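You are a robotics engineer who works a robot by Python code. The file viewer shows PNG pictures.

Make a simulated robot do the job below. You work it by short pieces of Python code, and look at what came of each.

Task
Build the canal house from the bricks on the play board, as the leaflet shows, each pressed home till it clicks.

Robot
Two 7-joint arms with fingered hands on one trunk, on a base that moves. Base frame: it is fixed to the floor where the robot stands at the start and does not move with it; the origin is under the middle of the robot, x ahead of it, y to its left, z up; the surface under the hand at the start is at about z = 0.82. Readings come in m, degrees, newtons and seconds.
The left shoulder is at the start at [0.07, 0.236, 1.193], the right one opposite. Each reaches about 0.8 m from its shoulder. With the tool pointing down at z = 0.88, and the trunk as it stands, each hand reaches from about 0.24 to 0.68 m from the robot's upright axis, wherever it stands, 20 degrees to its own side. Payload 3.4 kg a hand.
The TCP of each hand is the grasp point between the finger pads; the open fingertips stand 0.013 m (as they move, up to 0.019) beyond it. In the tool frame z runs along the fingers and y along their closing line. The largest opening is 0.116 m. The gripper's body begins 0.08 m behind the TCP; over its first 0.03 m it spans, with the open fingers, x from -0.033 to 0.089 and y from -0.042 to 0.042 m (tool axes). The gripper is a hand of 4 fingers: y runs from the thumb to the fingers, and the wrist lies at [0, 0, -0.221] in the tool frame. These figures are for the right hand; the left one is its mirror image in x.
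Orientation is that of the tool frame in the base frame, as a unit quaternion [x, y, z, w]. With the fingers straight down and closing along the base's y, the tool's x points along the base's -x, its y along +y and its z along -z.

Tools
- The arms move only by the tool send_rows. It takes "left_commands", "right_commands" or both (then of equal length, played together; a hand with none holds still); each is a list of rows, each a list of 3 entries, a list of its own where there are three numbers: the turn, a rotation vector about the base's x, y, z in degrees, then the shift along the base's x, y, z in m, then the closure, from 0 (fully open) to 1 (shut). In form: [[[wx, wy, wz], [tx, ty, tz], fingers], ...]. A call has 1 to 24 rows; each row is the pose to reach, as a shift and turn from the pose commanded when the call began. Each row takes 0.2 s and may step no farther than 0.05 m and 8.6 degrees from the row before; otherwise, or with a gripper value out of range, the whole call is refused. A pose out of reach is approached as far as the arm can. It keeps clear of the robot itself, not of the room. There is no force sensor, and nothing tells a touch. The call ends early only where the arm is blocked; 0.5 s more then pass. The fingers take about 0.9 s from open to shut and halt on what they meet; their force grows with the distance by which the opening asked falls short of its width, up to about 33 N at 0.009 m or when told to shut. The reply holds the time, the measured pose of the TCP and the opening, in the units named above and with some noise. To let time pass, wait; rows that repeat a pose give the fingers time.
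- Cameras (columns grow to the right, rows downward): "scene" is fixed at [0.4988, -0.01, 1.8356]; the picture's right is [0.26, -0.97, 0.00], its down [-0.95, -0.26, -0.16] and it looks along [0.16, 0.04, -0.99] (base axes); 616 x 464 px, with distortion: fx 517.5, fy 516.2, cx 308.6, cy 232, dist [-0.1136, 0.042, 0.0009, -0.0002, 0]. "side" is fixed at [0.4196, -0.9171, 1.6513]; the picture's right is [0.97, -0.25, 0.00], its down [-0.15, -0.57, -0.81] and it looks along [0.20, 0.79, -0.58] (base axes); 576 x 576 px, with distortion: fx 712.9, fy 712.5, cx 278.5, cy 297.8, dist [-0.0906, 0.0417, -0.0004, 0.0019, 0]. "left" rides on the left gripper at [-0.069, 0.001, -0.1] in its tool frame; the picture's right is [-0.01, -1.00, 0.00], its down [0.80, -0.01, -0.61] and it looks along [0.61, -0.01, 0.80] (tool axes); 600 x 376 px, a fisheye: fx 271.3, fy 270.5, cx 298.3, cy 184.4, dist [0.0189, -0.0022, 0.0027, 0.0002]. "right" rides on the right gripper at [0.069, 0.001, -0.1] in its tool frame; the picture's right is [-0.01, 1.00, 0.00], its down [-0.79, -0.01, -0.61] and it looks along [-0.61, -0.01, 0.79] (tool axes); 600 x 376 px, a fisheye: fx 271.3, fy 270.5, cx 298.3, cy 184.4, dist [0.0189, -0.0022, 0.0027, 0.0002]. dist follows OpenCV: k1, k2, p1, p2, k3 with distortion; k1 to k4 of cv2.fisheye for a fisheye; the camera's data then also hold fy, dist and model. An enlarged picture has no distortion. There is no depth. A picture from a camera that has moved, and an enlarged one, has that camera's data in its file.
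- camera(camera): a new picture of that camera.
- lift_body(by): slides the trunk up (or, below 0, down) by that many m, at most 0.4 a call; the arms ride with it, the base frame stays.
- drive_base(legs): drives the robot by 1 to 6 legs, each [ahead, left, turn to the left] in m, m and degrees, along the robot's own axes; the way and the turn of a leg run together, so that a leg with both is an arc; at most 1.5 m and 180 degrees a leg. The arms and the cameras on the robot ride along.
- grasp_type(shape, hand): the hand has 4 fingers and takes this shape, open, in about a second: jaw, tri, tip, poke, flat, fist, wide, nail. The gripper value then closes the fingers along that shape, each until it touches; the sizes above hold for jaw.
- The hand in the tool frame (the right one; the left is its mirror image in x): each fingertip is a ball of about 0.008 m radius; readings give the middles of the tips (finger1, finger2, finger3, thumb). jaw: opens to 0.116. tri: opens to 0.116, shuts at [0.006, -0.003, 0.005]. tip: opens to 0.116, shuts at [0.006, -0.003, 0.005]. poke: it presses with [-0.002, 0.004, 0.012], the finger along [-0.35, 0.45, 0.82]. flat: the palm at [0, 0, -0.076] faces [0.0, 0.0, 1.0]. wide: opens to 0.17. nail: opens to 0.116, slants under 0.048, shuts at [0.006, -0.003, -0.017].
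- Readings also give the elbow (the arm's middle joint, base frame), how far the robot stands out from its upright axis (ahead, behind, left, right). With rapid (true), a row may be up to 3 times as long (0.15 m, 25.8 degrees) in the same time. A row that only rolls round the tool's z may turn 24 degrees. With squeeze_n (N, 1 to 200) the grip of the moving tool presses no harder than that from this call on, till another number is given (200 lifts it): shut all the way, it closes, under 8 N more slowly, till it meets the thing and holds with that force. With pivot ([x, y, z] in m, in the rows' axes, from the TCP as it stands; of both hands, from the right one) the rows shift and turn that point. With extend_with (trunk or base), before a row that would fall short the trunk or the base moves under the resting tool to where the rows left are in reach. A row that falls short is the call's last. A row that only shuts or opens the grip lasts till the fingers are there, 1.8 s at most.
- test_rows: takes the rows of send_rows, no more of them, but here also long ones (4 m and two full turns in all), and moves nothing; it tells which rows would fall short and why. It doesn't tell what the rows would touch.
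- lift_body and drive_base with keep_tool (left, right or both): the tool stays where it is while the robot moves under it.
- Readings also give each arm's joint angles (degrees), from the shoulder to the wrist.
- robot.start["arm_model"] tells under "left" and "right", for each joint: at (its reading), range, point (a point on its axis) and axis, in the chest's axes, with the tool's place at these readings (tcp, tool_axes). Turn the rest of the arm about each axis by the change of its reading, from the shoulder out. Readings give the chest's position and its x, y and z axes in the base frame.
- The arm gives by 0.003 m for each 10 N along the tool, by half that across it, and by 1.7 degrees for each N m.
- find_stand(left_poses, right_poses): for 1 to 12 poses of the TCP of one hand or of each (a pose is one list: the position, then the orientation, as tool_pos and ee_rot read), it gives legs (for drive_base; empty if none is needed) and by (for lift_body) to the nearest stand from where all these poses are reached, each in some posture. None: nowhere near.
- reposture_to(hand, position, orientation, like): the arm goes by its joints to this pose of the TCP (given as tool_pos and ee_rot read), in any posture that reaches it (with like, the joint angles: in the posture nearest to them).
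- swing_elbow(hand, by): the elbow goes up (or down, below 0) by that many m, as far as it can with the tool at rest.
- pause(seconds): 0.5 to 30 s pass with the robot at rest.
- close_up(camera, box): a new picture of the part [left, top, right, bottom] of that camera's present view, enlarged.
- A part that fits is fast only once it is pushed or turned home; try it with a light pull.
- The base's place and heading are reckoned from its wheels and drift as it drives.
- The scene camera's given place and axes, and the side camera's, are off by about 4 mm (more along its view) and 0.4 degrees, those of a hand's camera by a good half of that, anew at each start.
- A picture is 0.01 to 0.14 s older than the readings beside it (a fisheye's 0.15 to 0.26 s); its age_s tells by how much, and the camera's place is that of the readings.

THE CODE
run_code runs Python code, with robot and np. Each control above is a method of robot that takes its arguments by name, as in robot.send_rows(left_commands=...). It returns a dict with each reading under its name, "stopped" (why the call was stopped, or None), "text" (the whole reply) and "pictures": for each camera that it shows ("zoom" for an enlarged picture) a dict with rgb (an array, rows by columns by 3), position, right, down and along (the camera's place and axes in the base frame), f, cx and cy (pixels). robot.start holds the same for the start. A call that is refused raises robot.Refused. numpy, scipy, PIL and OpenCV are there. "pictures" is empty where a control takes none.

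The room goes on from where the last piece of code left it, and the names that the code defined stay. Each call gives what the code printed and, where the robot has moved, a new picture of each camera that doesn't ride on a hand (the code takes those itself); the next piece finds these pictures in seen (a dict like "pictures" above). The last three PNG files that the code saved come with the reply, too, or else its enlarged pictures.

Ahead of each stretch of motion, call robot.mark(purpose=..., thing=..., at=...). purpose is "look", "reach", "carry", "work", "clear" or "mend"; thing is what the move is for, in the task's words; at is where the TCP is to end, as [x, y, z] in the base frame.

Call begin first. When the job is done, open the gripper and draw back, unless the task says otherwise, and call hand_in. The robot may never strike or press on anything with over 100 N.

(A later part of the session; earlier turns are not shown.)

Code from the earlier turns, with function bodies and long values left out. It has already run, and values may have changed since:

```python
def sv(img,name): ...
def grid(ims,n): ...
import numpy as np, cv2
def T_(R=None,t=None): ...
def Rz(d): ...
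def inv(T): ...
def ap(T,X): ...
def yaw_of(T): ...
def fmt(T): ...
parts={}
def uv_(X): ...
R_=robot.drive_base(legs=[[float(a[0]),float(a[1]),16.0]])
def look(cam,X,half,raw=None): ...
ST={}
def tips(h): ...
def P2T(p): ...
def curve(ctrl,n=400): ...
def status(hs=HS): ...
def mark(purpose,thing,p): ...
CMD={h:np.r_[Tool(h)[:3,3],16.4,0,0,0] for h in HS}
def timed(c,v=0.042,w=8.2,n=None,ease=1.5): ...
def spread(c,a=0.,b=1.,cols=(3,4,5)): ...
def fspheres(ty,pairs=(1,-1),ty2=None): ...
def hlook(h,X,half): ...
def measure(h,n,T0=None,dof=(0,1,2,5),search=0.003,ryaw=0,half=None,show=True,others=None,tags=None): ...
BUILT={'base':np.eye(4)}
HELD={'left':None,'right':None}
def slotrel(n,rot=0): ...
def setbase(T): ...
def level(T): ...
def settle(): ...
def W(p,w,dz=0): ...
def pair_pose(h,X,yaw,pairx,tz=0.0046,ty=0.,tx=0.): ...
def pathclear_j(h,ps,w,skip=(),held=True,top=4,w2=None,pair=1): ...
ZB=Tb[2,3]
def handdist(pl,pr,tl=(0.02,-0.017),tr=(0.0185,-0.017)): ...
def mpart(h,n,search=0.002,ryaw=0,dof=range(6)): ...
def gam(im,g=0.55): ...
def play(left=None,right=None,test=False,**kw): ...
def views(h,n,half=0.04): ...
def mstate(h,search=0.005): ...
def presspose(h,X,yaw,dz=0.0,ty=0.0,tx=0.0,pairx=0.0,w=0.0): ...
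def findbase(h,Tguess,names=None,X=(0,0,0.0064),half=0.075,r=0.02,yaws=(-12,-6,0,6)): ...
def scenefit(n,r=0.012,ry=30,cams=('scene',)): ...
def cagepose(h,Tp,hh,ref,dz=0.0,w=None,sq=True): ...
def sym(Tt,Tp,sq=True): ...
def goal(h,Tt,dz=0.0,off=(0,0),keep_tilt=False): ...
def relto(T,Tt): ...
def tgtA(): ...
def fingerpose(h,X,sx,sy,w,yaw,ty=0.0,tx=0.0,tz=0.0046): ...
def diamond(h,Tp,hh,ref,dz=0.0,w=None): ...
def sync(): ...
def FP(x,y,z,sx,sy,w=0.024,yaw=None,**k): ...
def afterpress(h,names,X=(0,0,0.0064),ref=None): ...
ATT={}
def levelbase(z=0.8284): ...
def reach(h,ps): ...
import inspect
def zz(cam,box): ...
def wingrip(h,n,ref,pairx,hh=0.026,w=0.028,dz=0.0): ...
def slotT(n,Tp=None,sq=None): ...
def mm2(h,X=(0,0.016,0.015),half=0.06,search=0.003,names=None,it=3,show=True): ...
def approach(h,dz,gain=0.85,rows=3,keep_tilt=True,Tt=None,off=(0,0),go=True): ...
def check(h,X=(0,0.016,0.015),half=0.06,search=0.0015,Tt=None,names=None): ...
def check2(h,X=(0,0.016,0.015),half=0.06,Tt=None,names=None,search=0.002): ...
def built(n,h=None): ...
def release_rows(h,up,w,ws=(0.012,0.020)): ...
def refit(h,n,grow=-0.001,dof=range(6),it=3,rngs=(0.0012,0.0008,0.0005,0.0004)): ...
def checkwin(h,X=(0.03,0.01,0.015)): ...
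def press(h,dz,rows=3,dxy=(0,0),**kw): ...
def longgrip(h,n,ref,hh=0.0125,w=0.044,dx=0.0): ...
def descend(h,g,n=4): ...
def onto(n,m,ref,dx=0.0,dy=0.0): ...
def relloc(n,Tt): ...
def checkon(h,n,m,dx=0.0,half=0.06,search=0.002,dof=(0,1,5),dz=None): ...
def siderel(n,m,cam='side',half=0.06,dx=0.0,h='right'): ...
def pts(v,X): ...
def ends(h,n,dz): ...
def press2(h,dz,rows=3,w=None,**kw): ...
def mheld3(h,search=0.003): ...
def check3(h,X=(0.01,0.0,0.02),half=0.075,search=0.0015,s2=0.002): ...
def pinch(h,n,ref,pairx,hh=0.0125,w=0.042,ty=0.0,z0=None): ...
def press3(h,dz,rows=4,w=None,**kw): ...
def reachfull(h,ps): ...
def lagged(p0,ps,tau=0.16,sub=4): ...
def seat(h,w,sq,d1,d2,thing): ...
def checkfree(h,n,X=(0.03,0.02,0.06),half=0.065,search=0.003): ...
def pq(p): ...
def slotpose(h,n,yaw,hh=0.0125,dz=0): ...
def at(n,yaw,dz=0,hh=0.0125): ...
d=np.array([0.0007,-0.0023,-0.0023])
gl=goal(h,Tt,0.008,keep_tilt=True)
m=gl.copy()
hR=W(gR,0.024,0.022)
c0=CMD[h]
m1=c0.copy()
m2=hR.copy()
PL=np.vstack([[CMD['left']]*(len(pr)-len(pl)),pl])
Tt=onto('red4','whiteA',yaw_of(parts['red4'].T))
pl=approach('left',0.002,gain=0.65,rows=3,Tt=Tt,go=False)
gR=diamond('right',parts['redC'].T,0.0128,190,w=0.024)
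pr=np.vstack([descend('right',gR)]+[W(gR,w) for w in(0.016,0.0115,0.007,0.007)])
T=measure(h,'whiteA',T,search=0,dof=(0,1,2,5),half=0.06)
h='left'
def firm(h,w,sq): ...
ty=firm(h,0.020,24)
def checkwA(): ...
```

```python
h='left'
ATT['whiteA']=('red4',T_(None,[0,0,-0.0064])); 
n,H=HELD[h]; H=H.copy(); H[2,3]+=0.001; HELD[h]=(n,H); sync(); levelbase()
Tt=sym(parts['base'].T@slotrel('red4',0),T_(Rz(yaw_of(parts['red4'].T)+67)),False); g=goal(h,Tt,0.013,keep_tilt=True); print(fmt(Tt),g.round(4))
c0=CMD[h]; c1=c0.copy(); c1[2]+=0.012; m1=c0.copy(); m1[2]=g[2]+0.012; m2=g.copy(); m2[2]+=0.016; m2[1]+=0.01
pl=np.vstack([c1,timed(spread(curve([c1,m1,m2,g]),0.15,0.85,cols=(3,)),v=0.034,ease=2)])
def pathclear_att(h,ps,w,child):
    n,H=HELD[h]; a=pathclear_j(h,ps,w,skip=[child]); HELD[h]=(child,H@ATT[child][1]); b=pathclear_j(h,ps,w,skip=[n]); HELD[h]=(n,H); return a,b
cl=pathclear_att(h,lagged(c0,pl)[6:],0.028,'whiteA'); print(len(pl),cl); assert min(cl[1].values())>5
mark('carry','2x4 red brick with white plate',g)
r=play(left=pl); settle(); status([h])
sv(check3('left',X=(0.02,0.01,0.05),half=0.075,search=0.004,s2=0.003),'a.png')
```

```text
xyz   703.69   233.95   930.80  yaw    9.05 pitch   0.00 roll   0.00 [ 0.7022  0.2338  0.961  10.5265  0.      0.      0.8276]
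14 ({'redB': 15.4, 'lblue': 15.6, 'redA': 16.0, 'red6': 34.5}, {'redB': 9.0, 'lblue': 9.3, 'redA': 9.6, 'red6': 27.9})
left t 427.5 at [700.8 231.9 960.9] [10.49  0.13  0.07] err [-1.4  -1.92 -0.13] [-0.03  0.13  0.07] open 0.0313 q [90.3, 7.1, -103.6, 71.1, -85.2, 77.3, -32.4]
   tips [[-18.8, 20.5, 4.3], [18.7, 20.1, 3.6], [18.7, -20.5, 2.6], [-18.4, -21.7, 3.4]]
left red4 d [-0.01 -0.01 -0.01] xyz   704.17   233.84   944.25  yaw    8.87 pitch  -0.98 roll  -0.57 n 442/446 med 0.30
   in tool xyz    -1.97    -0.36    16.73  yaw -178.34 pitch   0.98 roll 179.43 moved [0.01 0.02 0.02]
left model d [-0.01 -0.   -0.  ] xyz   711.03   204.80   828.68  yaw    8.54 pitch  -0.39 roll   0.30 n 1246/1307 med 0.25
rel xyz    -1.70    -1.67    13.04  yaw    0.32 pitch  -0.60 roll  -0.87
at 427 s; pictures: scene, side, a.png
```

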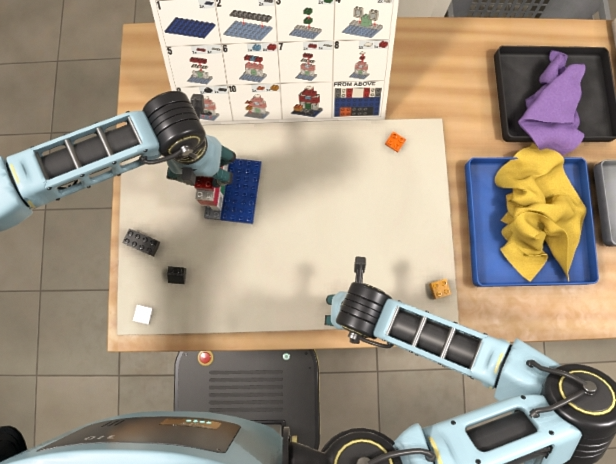

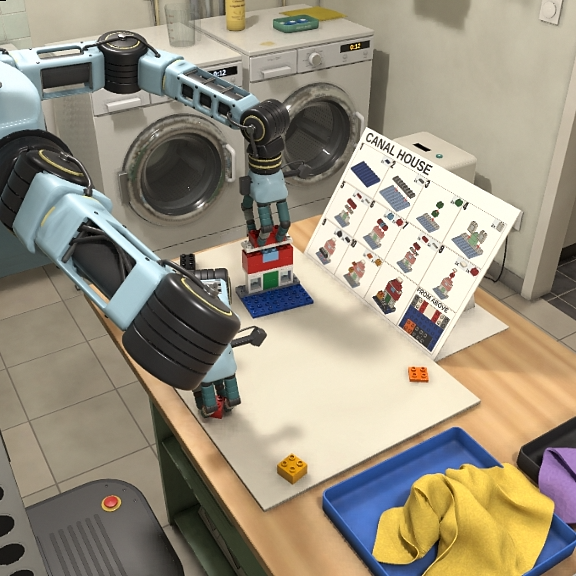

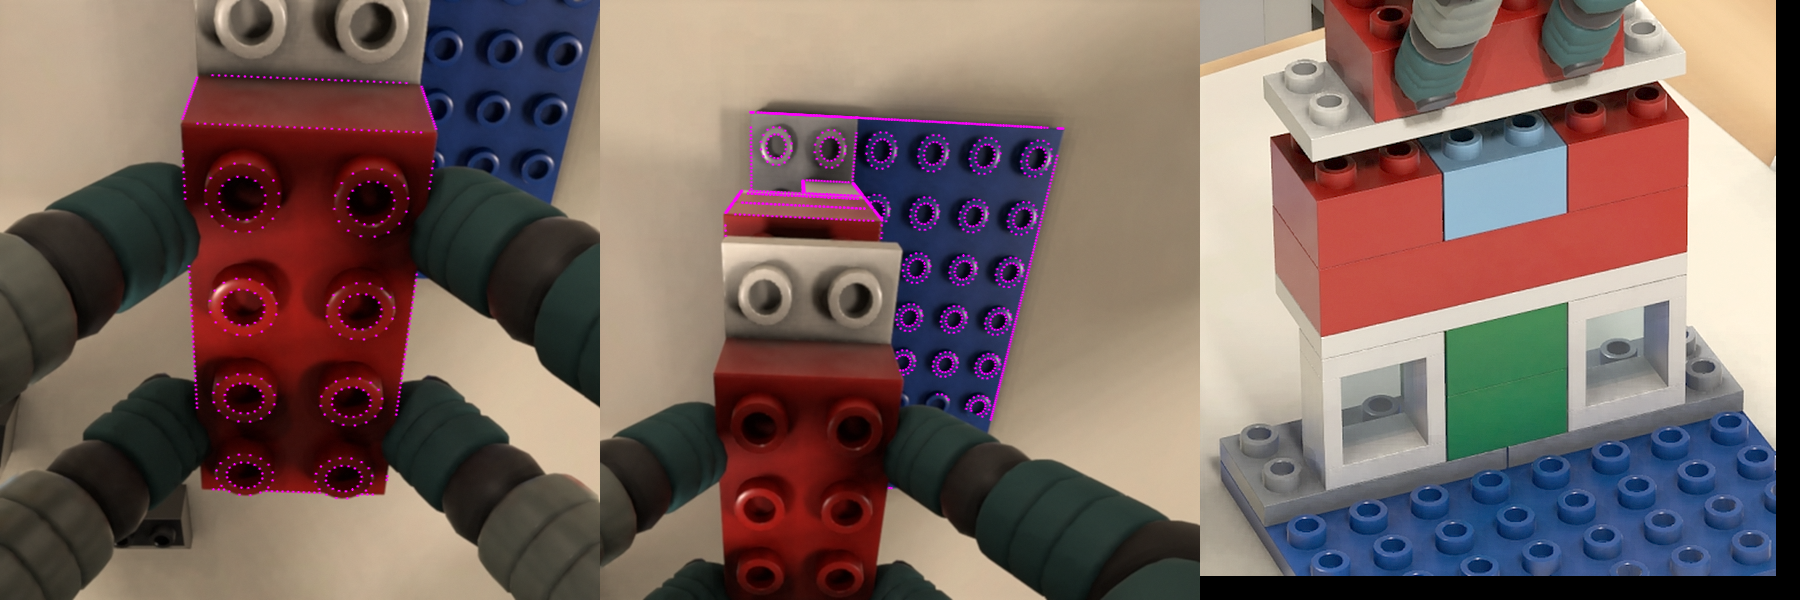

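```python
h='left'; approach(h,0.0064,gain=0.6,rows=3)
sv(check3('left',X=(0.02,0.01,0.05),half=0.075),'a.png')
```

```text
left t 429.3 at [703.8 234.5 954.7] [10.06  0.37  0.13] err [ 0.76 -0.57  0.28] [-0.16  0.37  0.13] open 0.0313 q [89.5, 6.7, -103.9, 69.7, -85.5, 76.9, -33.9]
   tips [[-18.8, 20.5, 4.3], [18.7, 20.1, 3.6], [18.7, -20.5, 2.6], [-18.4, -21.7, 3.4]]
left red4 d [ 0.01 -0.    0.01] xyz   705.08   235.04   937.66  yaw    8.55 pitch  -0.98 roll  -0.53 n 444/446 med 0.30
   in tool xyz    -1.99    -0.35    16.71  yaw -178.33 pitch   0.98 roll 179.47 moved [0.03 0.02 0.03]
left model d [ 0.   -0.    0.01] xyz   709.62   203.08   828.82  yaw    8.73 pitch  -0.49 roll   0.21 n 1223/1293 med 0.29
rel xyz     1.30     0.68     6.31  yaw   -0.18 pitch  -0.50 roll  -0.74
at 429 s; pictures: scene, side, a.png
```

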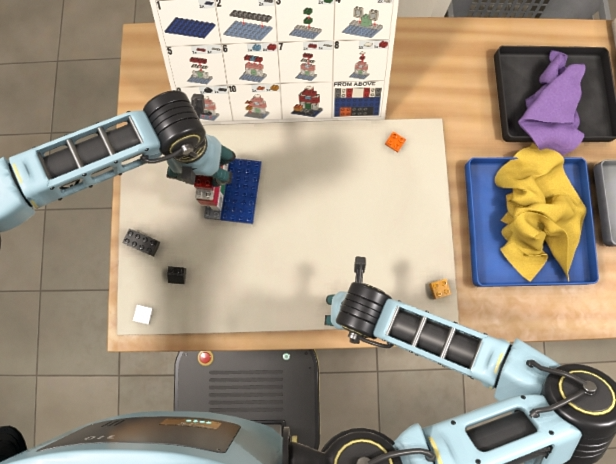

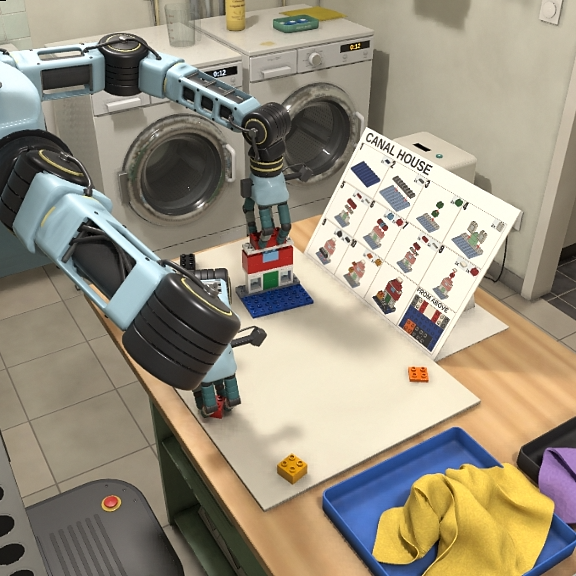

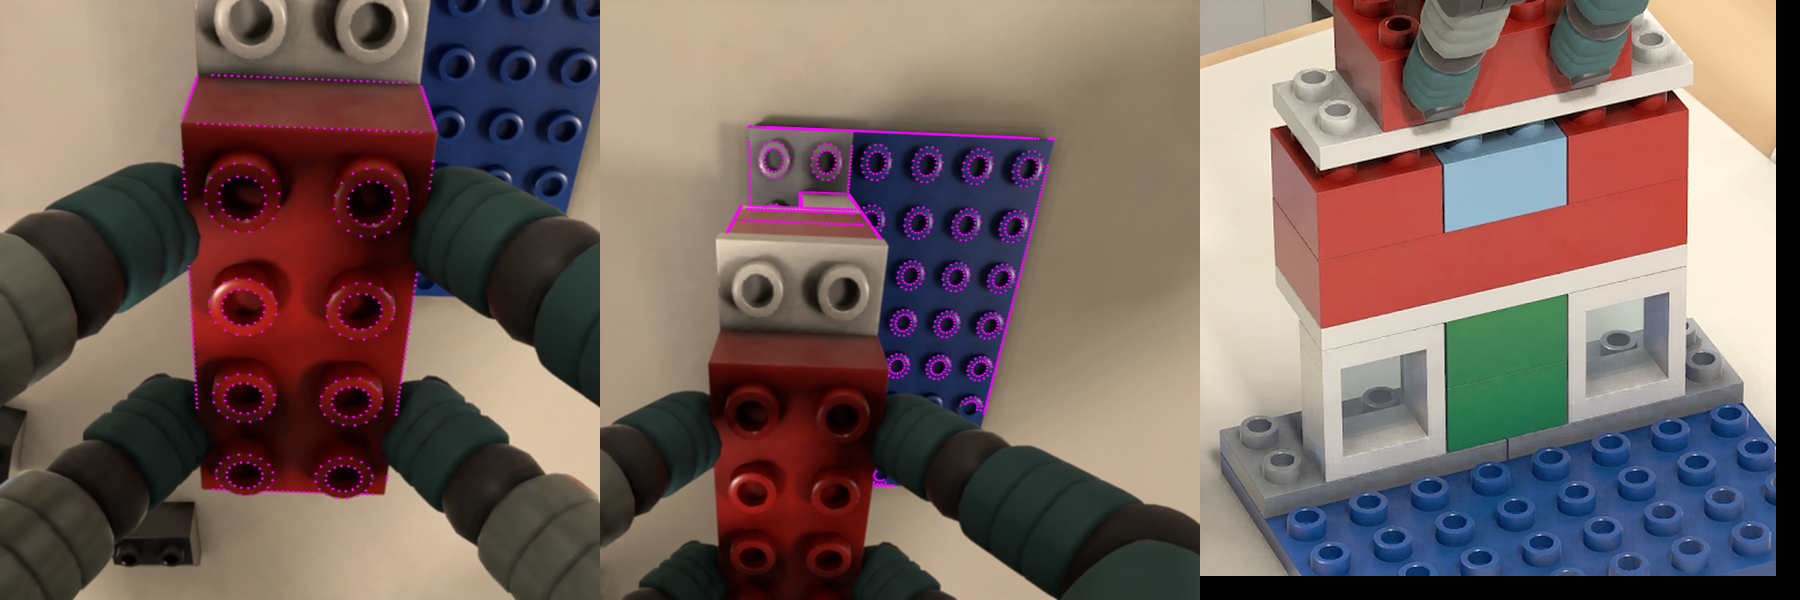

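```python
h='left'; approach(h,0.002,gain=0.55,rows=3)
sv(check3('left',X=(0.02,0.01,0.05),half=0.075),'a.png')
```

```text
left t 431.1 at [704.1 233.4 951.9] [10.54  0.41  0.15] err [ 1.62 -1.16  1.85] [0.13 0.41 0.15] open 0.0313 q [89.3, 6.4, -104.0, 69.4, -85.5, 76.8, -33.3]
   tips [[-18.8, 20.5, 4.3], [18.7, 20.1, 3.6], [18.7, -20.5, 2.6], [-18.4, -21.7, 3.4]]
left red4 d [-0.01 -0.   -0.01] xyz   704.41   234.59   933.35  yaw    8.74 pitch  -0.82 roll  -0.49 n 443/446 med 0.30
   in tool xyz    -1.94    -0.34    16.69  yaw -178.33 pitch   0.82 roll 179.51 moved [ 0.   -0.02 -0.01]
left model d [-0. -0. -0.] xyz   710.33   203.19   826.81  yaw    8.89 pitch  -0.62 roll   0.16 n 1255/1317 med 0.29
rel xyz     0.16     0.24     4.06  yaw   -0.15 pitch  -0.20 roll  -0.65
at 431 s; pictures: scene, side, a.png
```

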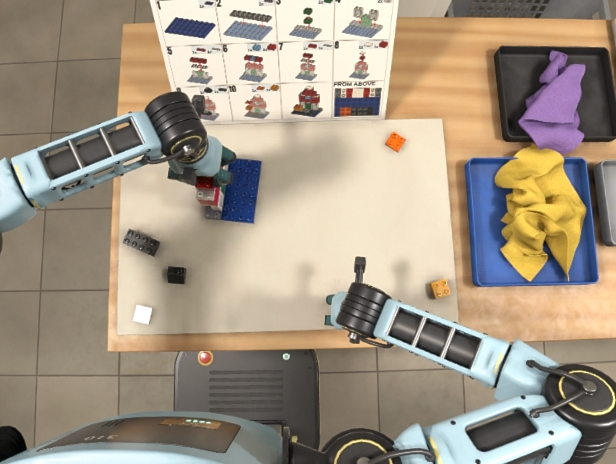

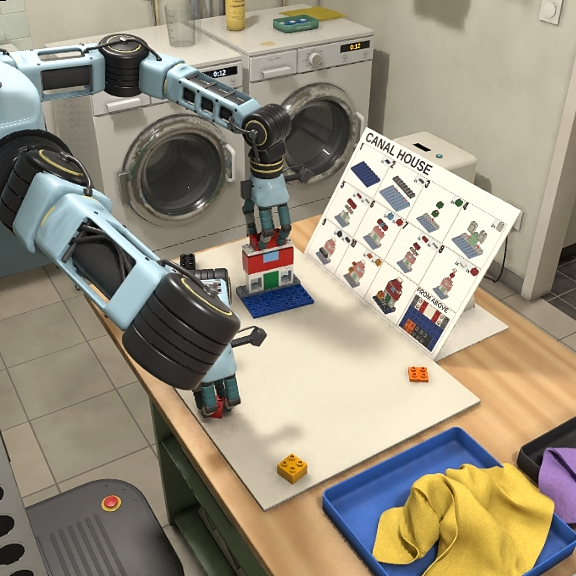

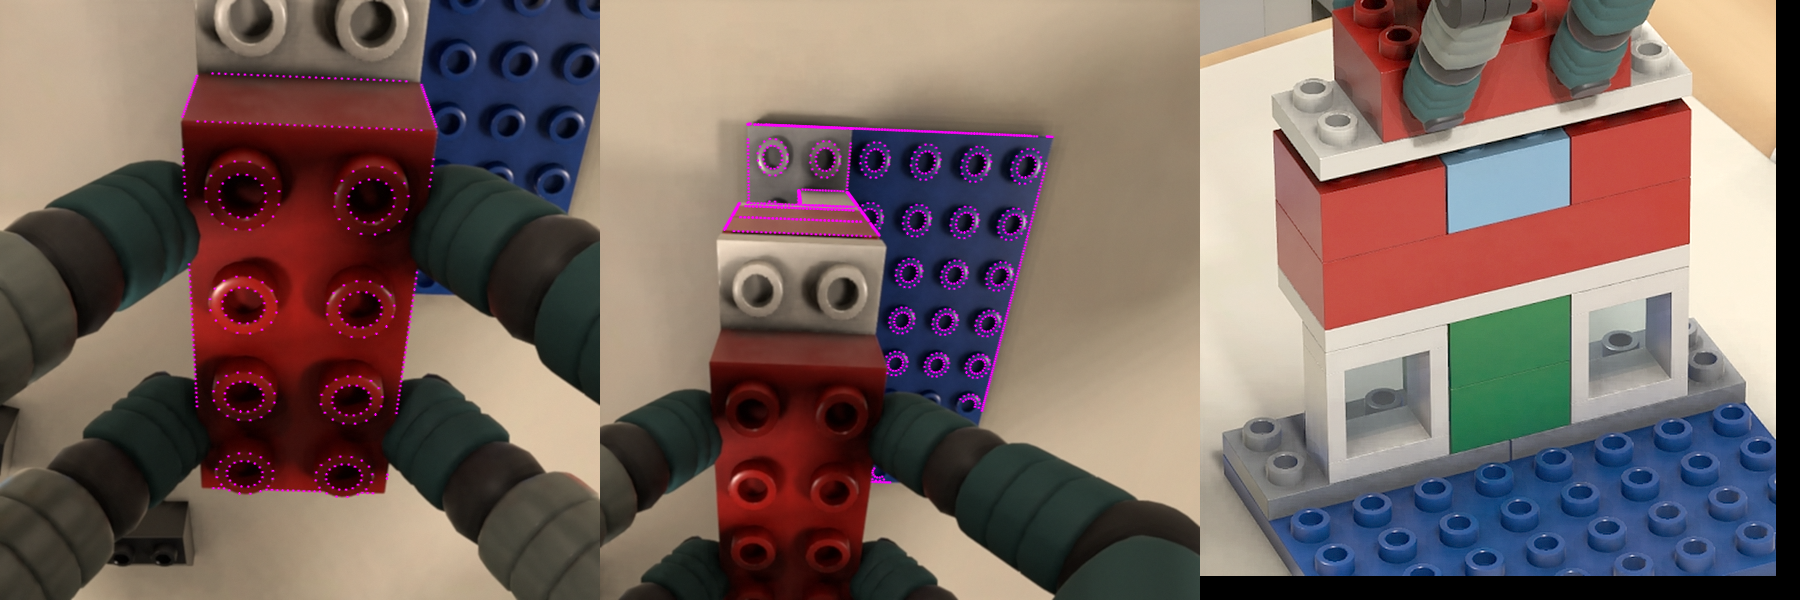

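```python
h='left'; mark('work','white plate and 2x4 red brick',W(CMD[h],0.020,-0.020))
press(h,0.014,rows=6)
sv(check3('left',X=(0.02,0.01,0.05),half=0.075,search=0.003,s2=0.003),'a.png')
```

```text
left t 433.5 at [702.5 234.  948.4] [10.59 -0.04  0.04] err [ 0.05 -0.56 12.4 ] [ 0.17 -0.04  0.04] open 0.0319 q [88.6, 6.2, -104.2, 68.4, -86.0, 76.1, -33.9]
   tips [[-19.3, 18.6, 3.8], [18.7, 20.1, 3.6], [18.7, -20.5, 2.6], [-18.4, -21.7, 3.4]]
left red4 d [ 0.  0. -0.] xyz   704.44   234.56   920.37  yaw    8.68 pitch  -1.27 roll  -0.53 n 446/446 med 0.31
   in tool xyz    -1.97    -0.37    15.68  yaw -178.27 pitch   1.27 roll 179.47 moved [0.01 0.01 0.01]
left model d [-0.    0.01  0.01] xyz   709.53   203.25   816.62  yaw    8.86 pitch  -0.19 roll   0.33 n 1249/1313 med 0.29
rel xyz     0.13     0.31     1.16  yaw   -0.17 pitch  -1.09 roll  -0.85
at 433 s; pictures: scene, side, a.png
```

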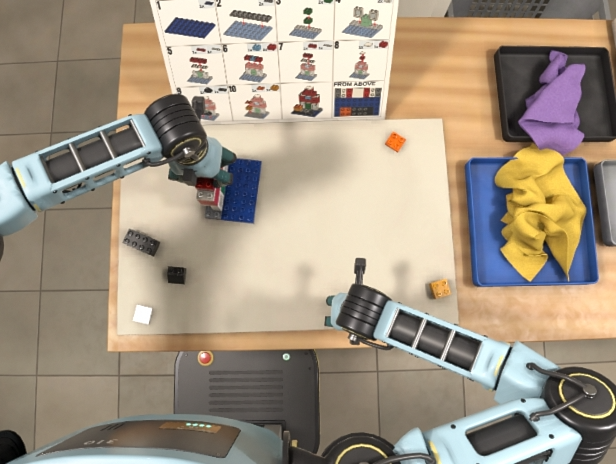

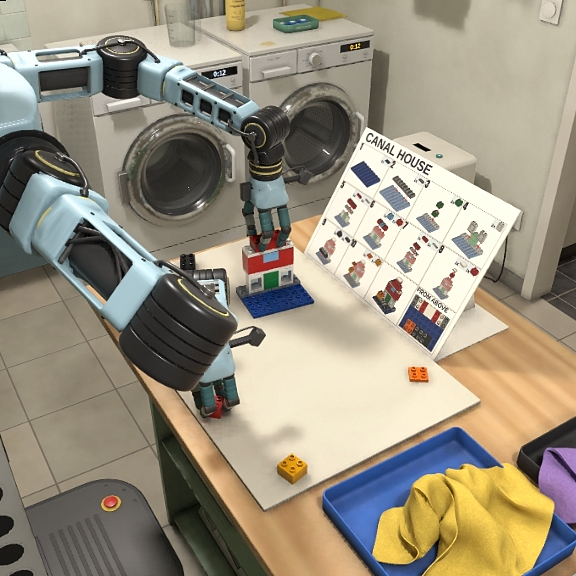

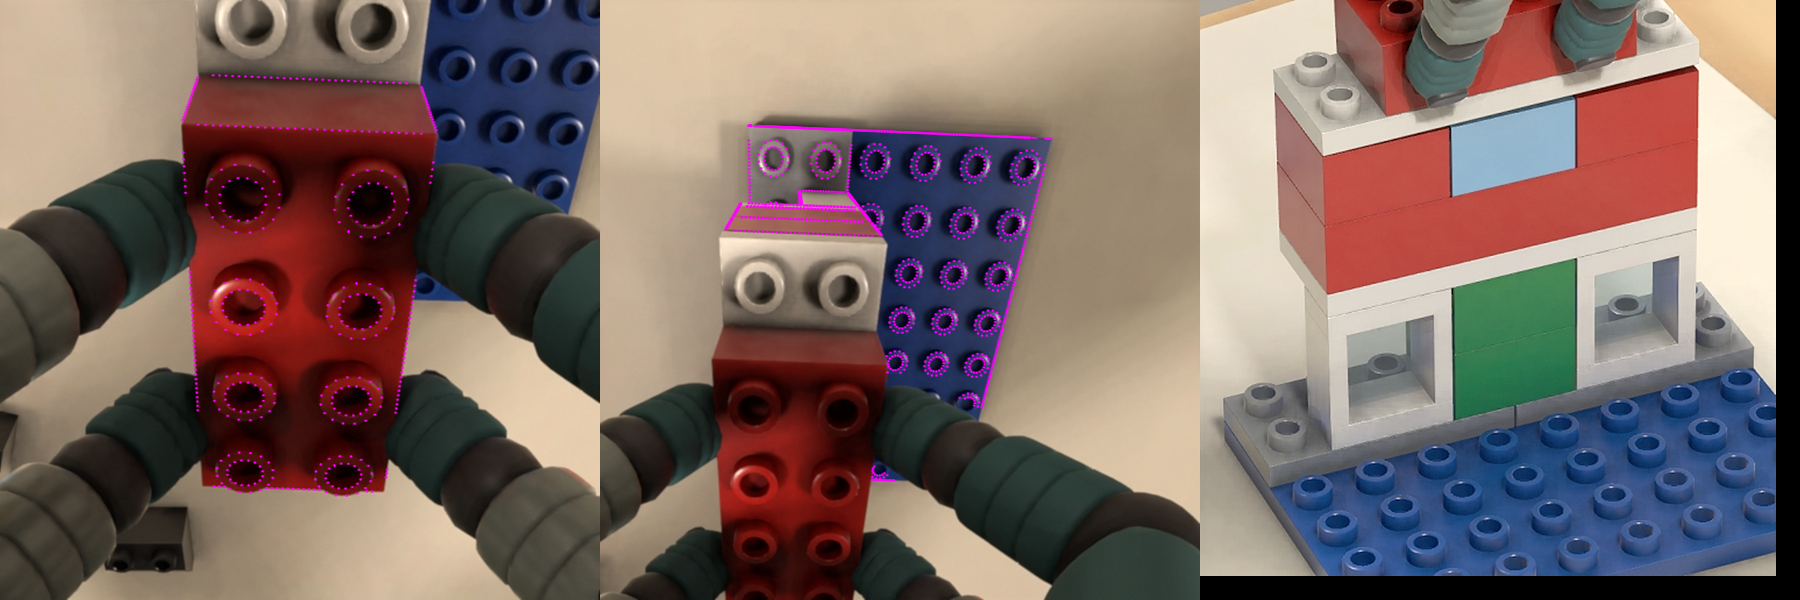

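```python
h='left'; c=CMD[h].copy(); piv=[0,0,0.022]; p=c.copy(); p[4]=1.5; p[:3]+=ap(P2T(c),piv)-ap(P2T(p),piv); p[2]-=0.0035
print((ap(P2T(p),[-0.019,0,0])-ap(P2T(c),[-0.019,0,0]))*1000,(ap(P2T(p),[0.019,0,0])-ap(P2T(c),[0.019,0,0]))*1000)
play(left=np.array([c+(p-c)*k/3 for k in(1,2,3)])); settle(); status([h])
T=parts['base'].T.copy(); T[2,3]=0.8284-(R_[h+'_tool_pos'][2]-CMD[h][2]); setbase(T)
sv(check3('left',X=(0.02,0.01,0.05),half=0.075,search=0.003,s2=0.003),'a.png')
```

```text
[ 0.56000345  0.10291766 -4.00490087] [ 0.57281061  0.10527136 -3.01017683]
left t 435.2 at [703.2 233.7 945.9] [10.55  1.22  0.11] err [ 0.2  -0.99 13.35] [ 0.14 -0.28  0.11] open 0.0322 q [88.1, 5.3, -103.9, 66.3, -85.0, 77.0, -35.3]
   tips [[-19.3, 18.6, 3.8], [18.9, 20.1, 2.4], [18.7, -20.5, 2.6], [-18.4, -21.7, 3.4]]
left red4 d [0. 0. 0.] xyz   704.77   234.60   917.28  yaw    8.70 pitch  -0.02 roll  -0.48 n 443/447 med 0.29
   in tool xyz    -2.12    -0.39    15.21  yaw -178.29 pitch   1.52 roll 179.57 moved [-0.    0.01  0.  ]
left model d [-0.  0.  0.] xyz   709.24   203.07   814.40  yaw    8.85 pitch   0.14 roll   0.21 n 1250/1300 med 0.30
rel xyz     0.19     0.23     0.35  yaw   -0.15 pitch  -0.16 roll  -0.69
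at 435 s; pictures: scene, side, a.png
```

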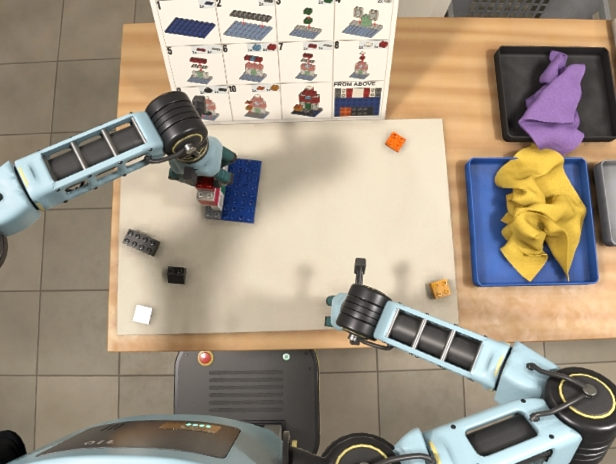

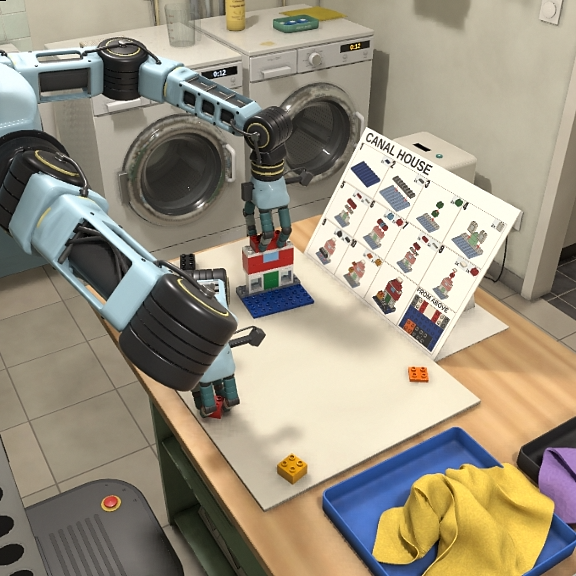

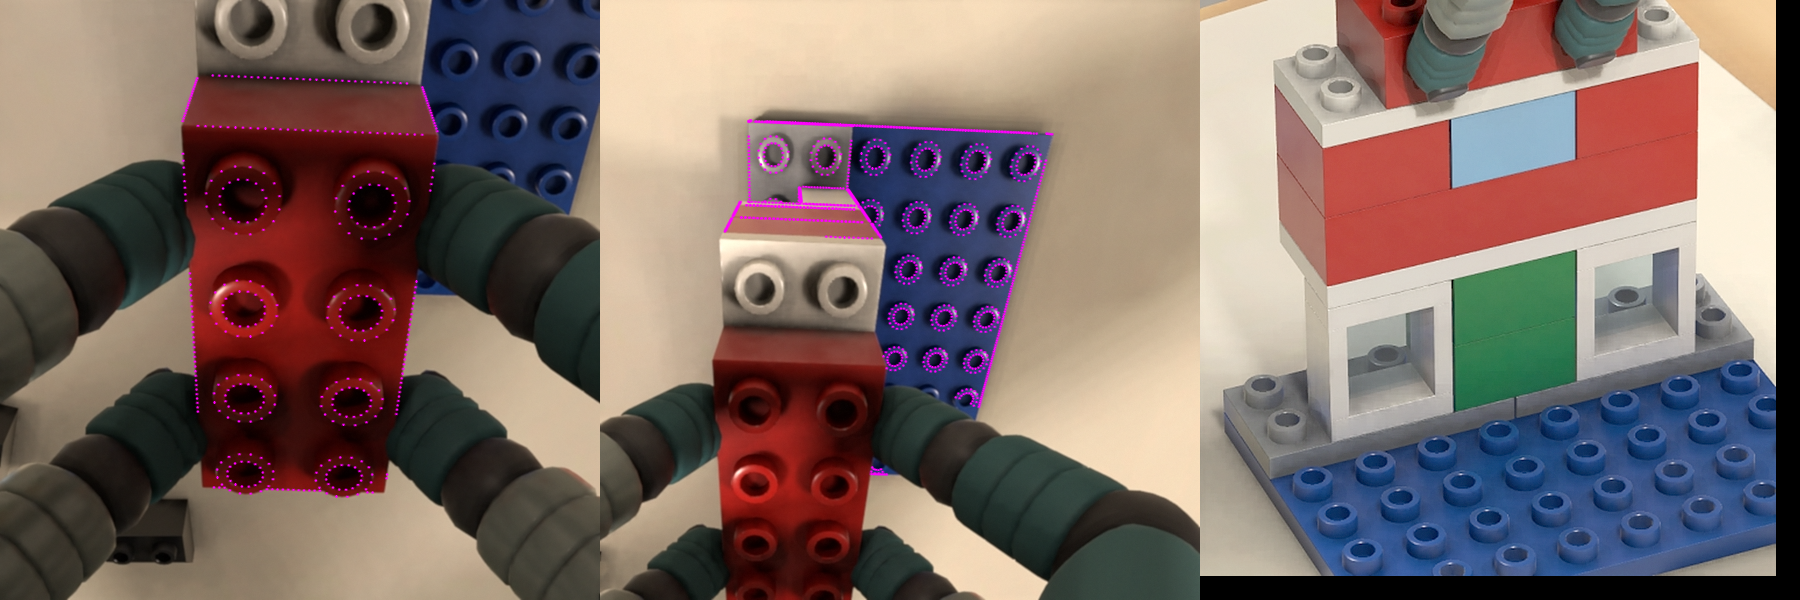

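```python
im=scenefit('tile',r=0.004,ry=6)
v=look('scene',np.array([0.405,0.305,0.828]),0.075); v2=look('side',np.array([0.405,0.305,0.828]),0.075)
ST['vt']=v; ST['vt2']=v2
sv(cv2.resize(grid([gam(v.rgb,0.9),gam(v2.rgb,0.9)],2),None,fx=1.5,fy=1.5,interpolation=cv2.INTER_CUBIC),'a.png'); print(uv_(parts['tile'].T[:3,3]))
import types; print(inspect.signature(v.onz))
```

```text
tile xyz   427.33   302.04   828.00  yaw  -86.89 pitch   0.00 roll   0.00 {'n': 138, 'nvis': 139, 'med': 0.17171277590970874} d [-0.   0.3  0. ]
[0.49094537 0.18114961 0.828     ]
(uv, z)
at 435 s; pictures: a.png
```

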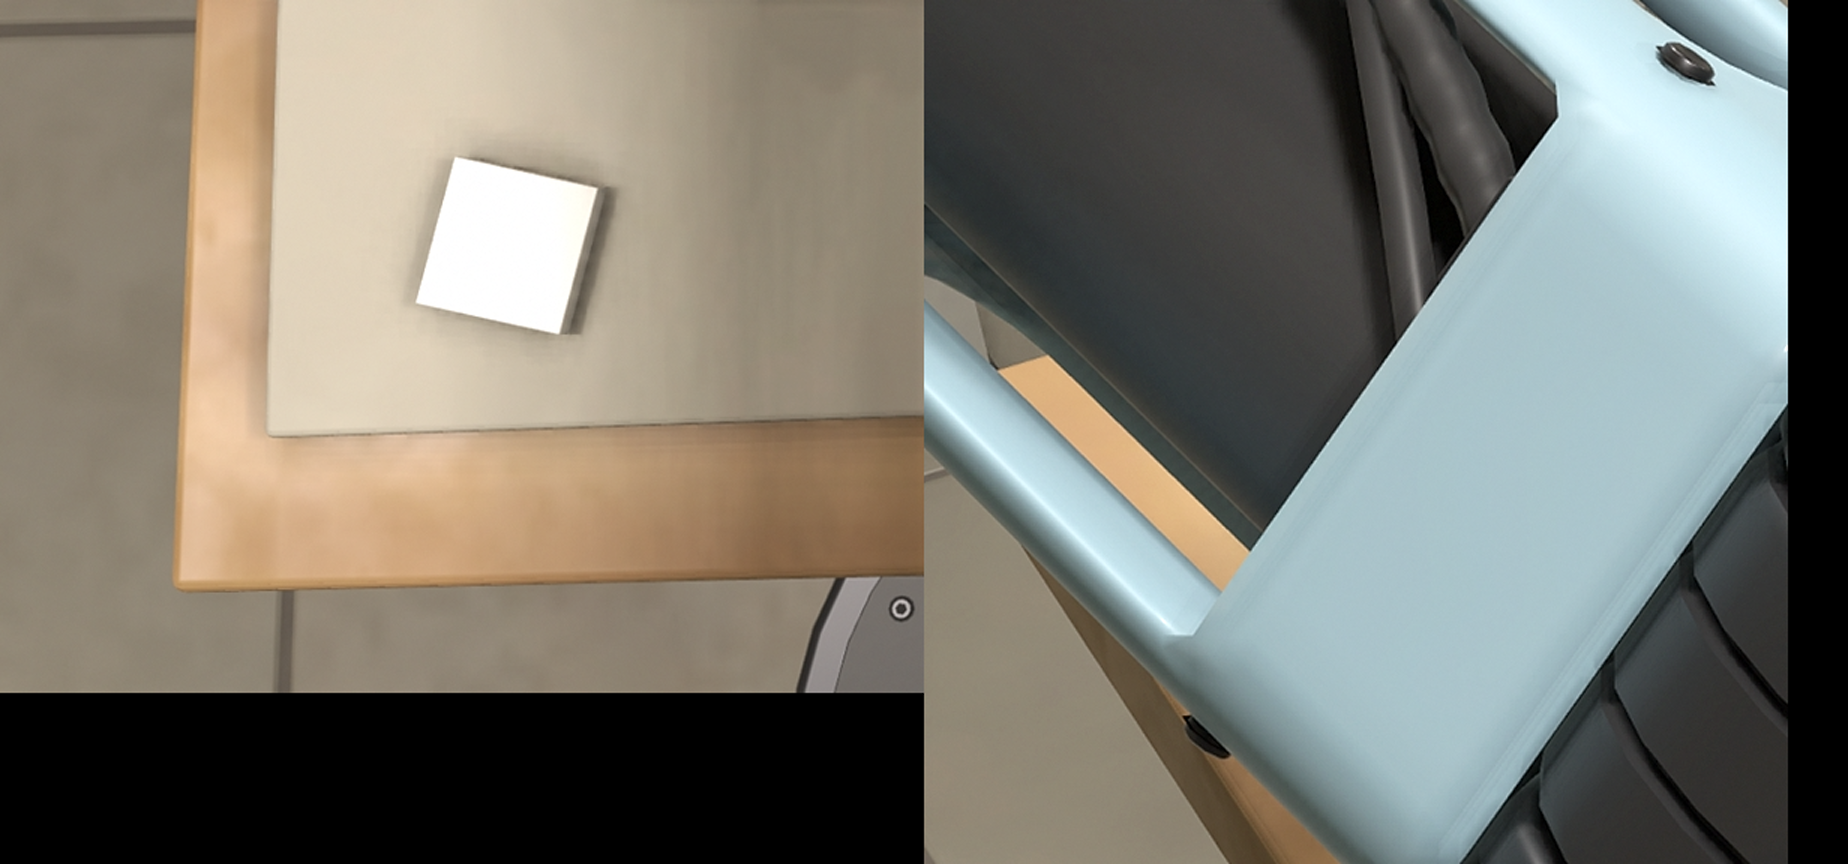

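```python
v=ST['vt']
def onz(px,z): return np.array(v.onz(np.array(px,float)/1.5,z))
for nm,px,z in [('corner',[268,436],0.828),('front',[920,416],0.828),('left',[278,2],0.828),('bench corner',[173,590],0.8205),('bench left',[197,2],0.8205),('bench front',[920,574],0.8205)]:
    X=onz(px,z).ravel(); print(nm,(X*1000).round(1),(uv_(X)*1000).round(1))
for ty in(0.0237,0.020,0.012): print(ty,(fspheres(ty,(1,))*1000).round(1)[:9].tolist())
print(ZB)
```

```text
corner [375.4 340.2 828. ] [450.6 231.4 828. ]
front [415.6 207.9 828. ] [455.2  93.2 828. ]
left [463.1 367.7 828. ] [542.5 235.3 828. ]
bench corner [338.6 351.9 820.5] [418.1 252.3 820.5]
bench left [458.2 387.4 820.5] [542.8 255.6 820.5]
bench front [383.3 199.5 820.5] [421.9  93.5 820.5]
0.0237 [[19.0, 23.7, 5.0, 8.0], [19.0, 25.4, 0.9, 8.1], [19.0, 27.0, -3.3, 8.2], [19.0, 28.7, -7.4, 8.3], [19.0, 30.3, -11.6, 8.4], [19.0, 32.0, -15.7, 8.5], [19.0, 34.4, -20.2, 8.8], [19.0, 36.9, -24.8, 9.0], [19.0, 39.3, -29.4, 9.3]]
0.02 [[19.0, 20.0, 5.0, 8.0], [19.0, 21.8, 0.9, 8.1], [19.0, 23.7, -3.3, 8.2], [19.0, 25.5, -7.4, 8.3], [19.0, 27.3, -11.6, 8.4], [19.0, 29.2, -15.7, 8.5], [19.0, 31.9, -20.2, 8.8], [19.0, 34.6, -24.8, 9.0], [19.0, 37.3, -29.4, 9.3]]
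0.012 [[19.0, 12.0, 5.0, 8.0], [19.0, 14.2, 0.9, 8.1], [19.0, 16.4, -3.3, 8.2], [19.0, 18.7, -7.4, 8.3], [19.0, 20.9, -11.6, 8.4], [19.0, 23.1, -15.7, 8.5], [19.0, 26.4, -20.2, 8.8], [19.0, 29.7, -24.8, 9.0], [19.0, 33.0, -29.4, 9.3]]
0.8294957717877378
at 435 s; pictures: none, as the robot has not moved
```

```python
built('red4'); BUILT['whiteA']=BUILT['red4']@T_(None,[0,0,-0.0064]); ATT.pop('whiteA'); HELD['left']=None; levelbase()
T=parts['base'].T.copy(); T[:2,3]=[0.7090,0.2026]; T[:3,:3]=Rz(9.0); setbase(T)
parts['tile'].T[2,3]=0.8284
E0=np.array([0.3754,0.3402]); E1=np.array([0.4631,0.3677]); ed=(E1-E0)/np.linalg.norm(E1-E0); en=np.array([-ed[1],ed[0]]); eyaw=np.degrees(np.arctan2(en[1],en[0])); print('edge normal yaw',eyaw,'tile dist',(parts['tile'].T[:2,3]-E0)@en)
h='left'; Ct=parts['tile'].T[:2,3]; ya=yaw_of(parts['tile'].T); d0=-np.array([np.cos(np.radians(ya)),np.sin(np.radians(ya))])
def ipose(X,z,yaw,w,ty=12): return W(pair_pose('left',np.r_[X,0.8284+z],yaw,-0.019,tz=0.004,ty=ty),w)
s0=ipose(Ct-0.028*d0,0.010,ya,0.006); hs=W(s0,0.006,0.016)
Cend=Ct+0.049*(d0+en)/np.linalg.norm(d0+en); s1=ipose(Cend-0.0228*en,0.010,eyaw-180,0.006); s2=ipose(Cend+0.0097*en,0.004,eyaw-180,0.042,ty=0)
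print(s0.round(4),s1.round(4),s2.round(4)); print(pathclear_j(h,s0,0.006)); print((ap(P2T(s0),[[-0.019,0.011,0.004],[0.019,0.011,0.004]])*1000).round(1))
Ts=parts['base'].T@slotrel('tile',0)
for yw in(-81,9):
    q=W(pair_pose('left',ap(Ts@T_(Rz(yw-9)),[-0.0097,0,0.004]),yw,-0.019),0.03)
    print(yw,reachfull(h,[W(CMD[h],0.04,0.05),W(hs,0.006,0.04),hs,s0,s1,s2,W(s2,0.03,0.03),W(q,0.03,0.03),W(q,0.03,-0.005)]))
h='right'; sync()
for dy in(36,-54):
    Tt=sym(parts['base'].T@slotrel('redC',0),T_(Rz(yaw_of(parts['redC'].T)+dy))); g=goal(h,Tt,0.012,keep_tilt=True); print(g.round(4),reachfull(h,[W(CMD[h],0.007,0.02),g*0.5+CMD[h]*0.5,g+[0,-0.12,0,0,0,0,0]]))
```

```text
edge normal yaw 107.40980684052909 tile dist -0.05194712452970203
[  0.4279   0.2918   0.8463 -86.886   12.       0.       0.9483] [  0.4201   0.3454   0.8463 -72.5902  12.       0.       0.9483] [  0.41     0.3776   0.8364 -72.5902   0.       0.       0.6379]
{'board': -0.1, 'tile': 2.6, 'slope': 33.9, 'black': 73.9}
[[439.8 274.7 838.4]
 [437.8 311.8 846.3]]
-81 every row is in reach
9 every row is in reach
[  0.7047   0.2338   0.977  227.4551   0.       0.       0.9397] every row is in reach
[  0.7036   0.2335   0.977  137.4551   0.       0.       0.9397] every row is in reach
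at 435 s; pictures: scene, side
```

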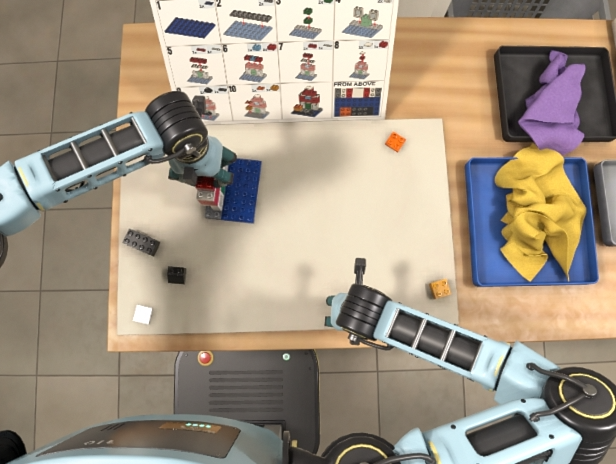

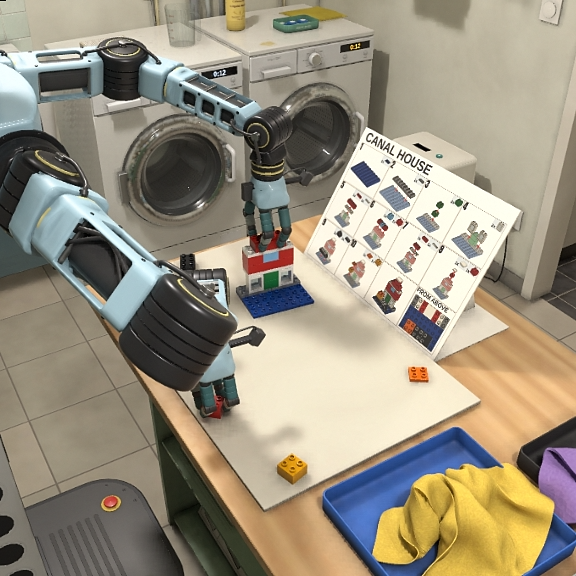

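```python
h='left'; c=CMD[h].copy()
mark('work','white plate and 2x4 red brick',W(c,0.020,-0.002)); p=c.copy(); p[2]-=0.002; play(left=[p])
relL=np.array([c+[0,0,0.005,0,0,0,0],c+[0,0,0.0125,0,0,0,0],W(c,0.034,0.0135),W(c,0.044,0.0135)])
c0=relL[-1]; m1=W(c0,0.044,0.036); m2=hs.copy(); m2[2]=0.925; m2[0]+=0.03
pl=timed(spread(curve([c0,m1,m1*0.85+m2*0.15+[0,0,0.014,0,0,0,0],m2,hs]),0.15,0.9,cols=(3,4,5,6)),v=0.042,ease=1.8)
h='right'; Tt=sym(parts['base'].T@slotrel('redC',0),T_(Rz(yaw_of(parts['redC'].T)-54))); g=goal(h,Tt,0.012,keep_tilt=True)
r0=CMD[h]; a=r0.copy(); a[2]+=0.022; b=a.copy(); b[:2]+=[0.06,0.06]; b[2]=0.93; m2=g.copy(); m2[2]+=0.025; m2[1]-=0.03
pr=timed(spread(curve([r0,a,b,m2,g]),0.1,0.85,cols=(3,)),v=0.04,ease=2)
n=max(len(pl),len(pr)+2); PL=np.vstack([pl]+[pl[-1:]]*(n-len(pl))); PR=np.vstack([[r0]*(n-len(pr)),pr])
print(n,len(pl),len(pr),pathclear_j('left',lagged(c0,pl)[:10],0.044),pathclear_j('left',lagged(c0,pl)[10:],0.03),pathclear_j('right',lagged(r0,pr)[3:],0.006)); print([round(handdist(a,b,(0.03,0.005),(0.012,0.005))) for a,b in zip(PL,PR)])
mark('clear','2x4 red brick',relL[-1]); play(left=relL,squeeze_n=8)
mark('carry','last red brick (right hand); left hand to the white tile',g)
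r=play(left=PL,right=PR); settle(); status()
im=check3('right',X=(0.0,0.02,0.09),half=0.065,search=0.004)
TA=mpart('left','tile',search=0.004,ryaw=1.5,dof=(0,1,2,5))
sv(im,'a.png'); sv(grid([ST['img','tile'],gam(hlook('left',np.r_[Ct+0.02*en,0.83],0.07).rgb,0.8)],2),'b.png')
```

```text
16 16 13 {'red4': 4.5, 'whiteA': 9.8, 'redA': 14.0, 'lblue': 15.0} {'tile': 15.9, 'board': 16.6, 'red4': 30.4, 'whiteA': 30.7} {'red4': 8.2, 'board': 20.9, 'whiteA': 26.9, 'lblue': 33.5}
[237, 233, 228, 227, 219, 187, 155, 126, 102, 80, 82, 92, 105, 125, 148, 153]
left t 443.2 at [428.5 289.4 863.3] [-8.667e+01  1.190e+01 -5.000e-02] err [ 0.62 -2.37  1.02] [ 0.21 -0.1  -0.05] open 0.0049 q [88.3, 25.0, -126.8, 130.8, -115.8, 75.5, -80.8]
   tips [[-19.0, 10.8, 5.0], [19.1, 10.9, 4.7], [18.9, -11.0, 5.5], [-18.0, -11.0, 4.8]]
right t 443.2 at [702.7 231.9 977.5] [1.371e+02 2.300e-01 1.000e-02] err [-0.95 -1.58  0.52] [-0.36  0.23  0.01] open 0.0108 q [78.2, 12.5, -83.1, 75.8, -102.6, 91.3, 31.7]
   tips [[18.6, 9.3, 2.5], [-19.4, 8.1, 2.8], [-18.8, -11.1, 2.8], [18.7, -10.2, 2.2]]
right redC d [ 0.01  0.   -0.  ] xyz   704.13   234.24   962.30  yaw -169.26 pitch  -0.12 roll   0.25 n 196/197 med 0.47
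   in tool xyz    -0.16    -0.92    14.71  yaw  126.72 pitch   0.12 roll -179.75 moved [ 0. -0.  0.]
right model d [-0. -0. -0.] xyz   710.25   203.76   827.41  yaw    9.35 pitch   0.10 roll   0.18 n 2480/2695 med 0.23
rel xyz    -1.32    -0.51    13.19  yaw    1.38 pitch   0.03 roll  -0.43
left tile d [ 0.02  0.12 -0.13] xyz   427.20   301.27   828.12  yaw  -86.94 pitch   0.00 roll   0.00 n 43/43 med 0.07
   in tool xyz     2.17    -0.17    35.37  yaw -179.95 pitch  12.00 roll -179.99
   tips in part [[27.0, 11.0, 25.3], [-10.2, 11.1, 33.5], [-10.1, -10.8, 32.7], [26.1, -10.8, 25.7]]
at 443 s; pictures: scene, side, a.png, b.png
```

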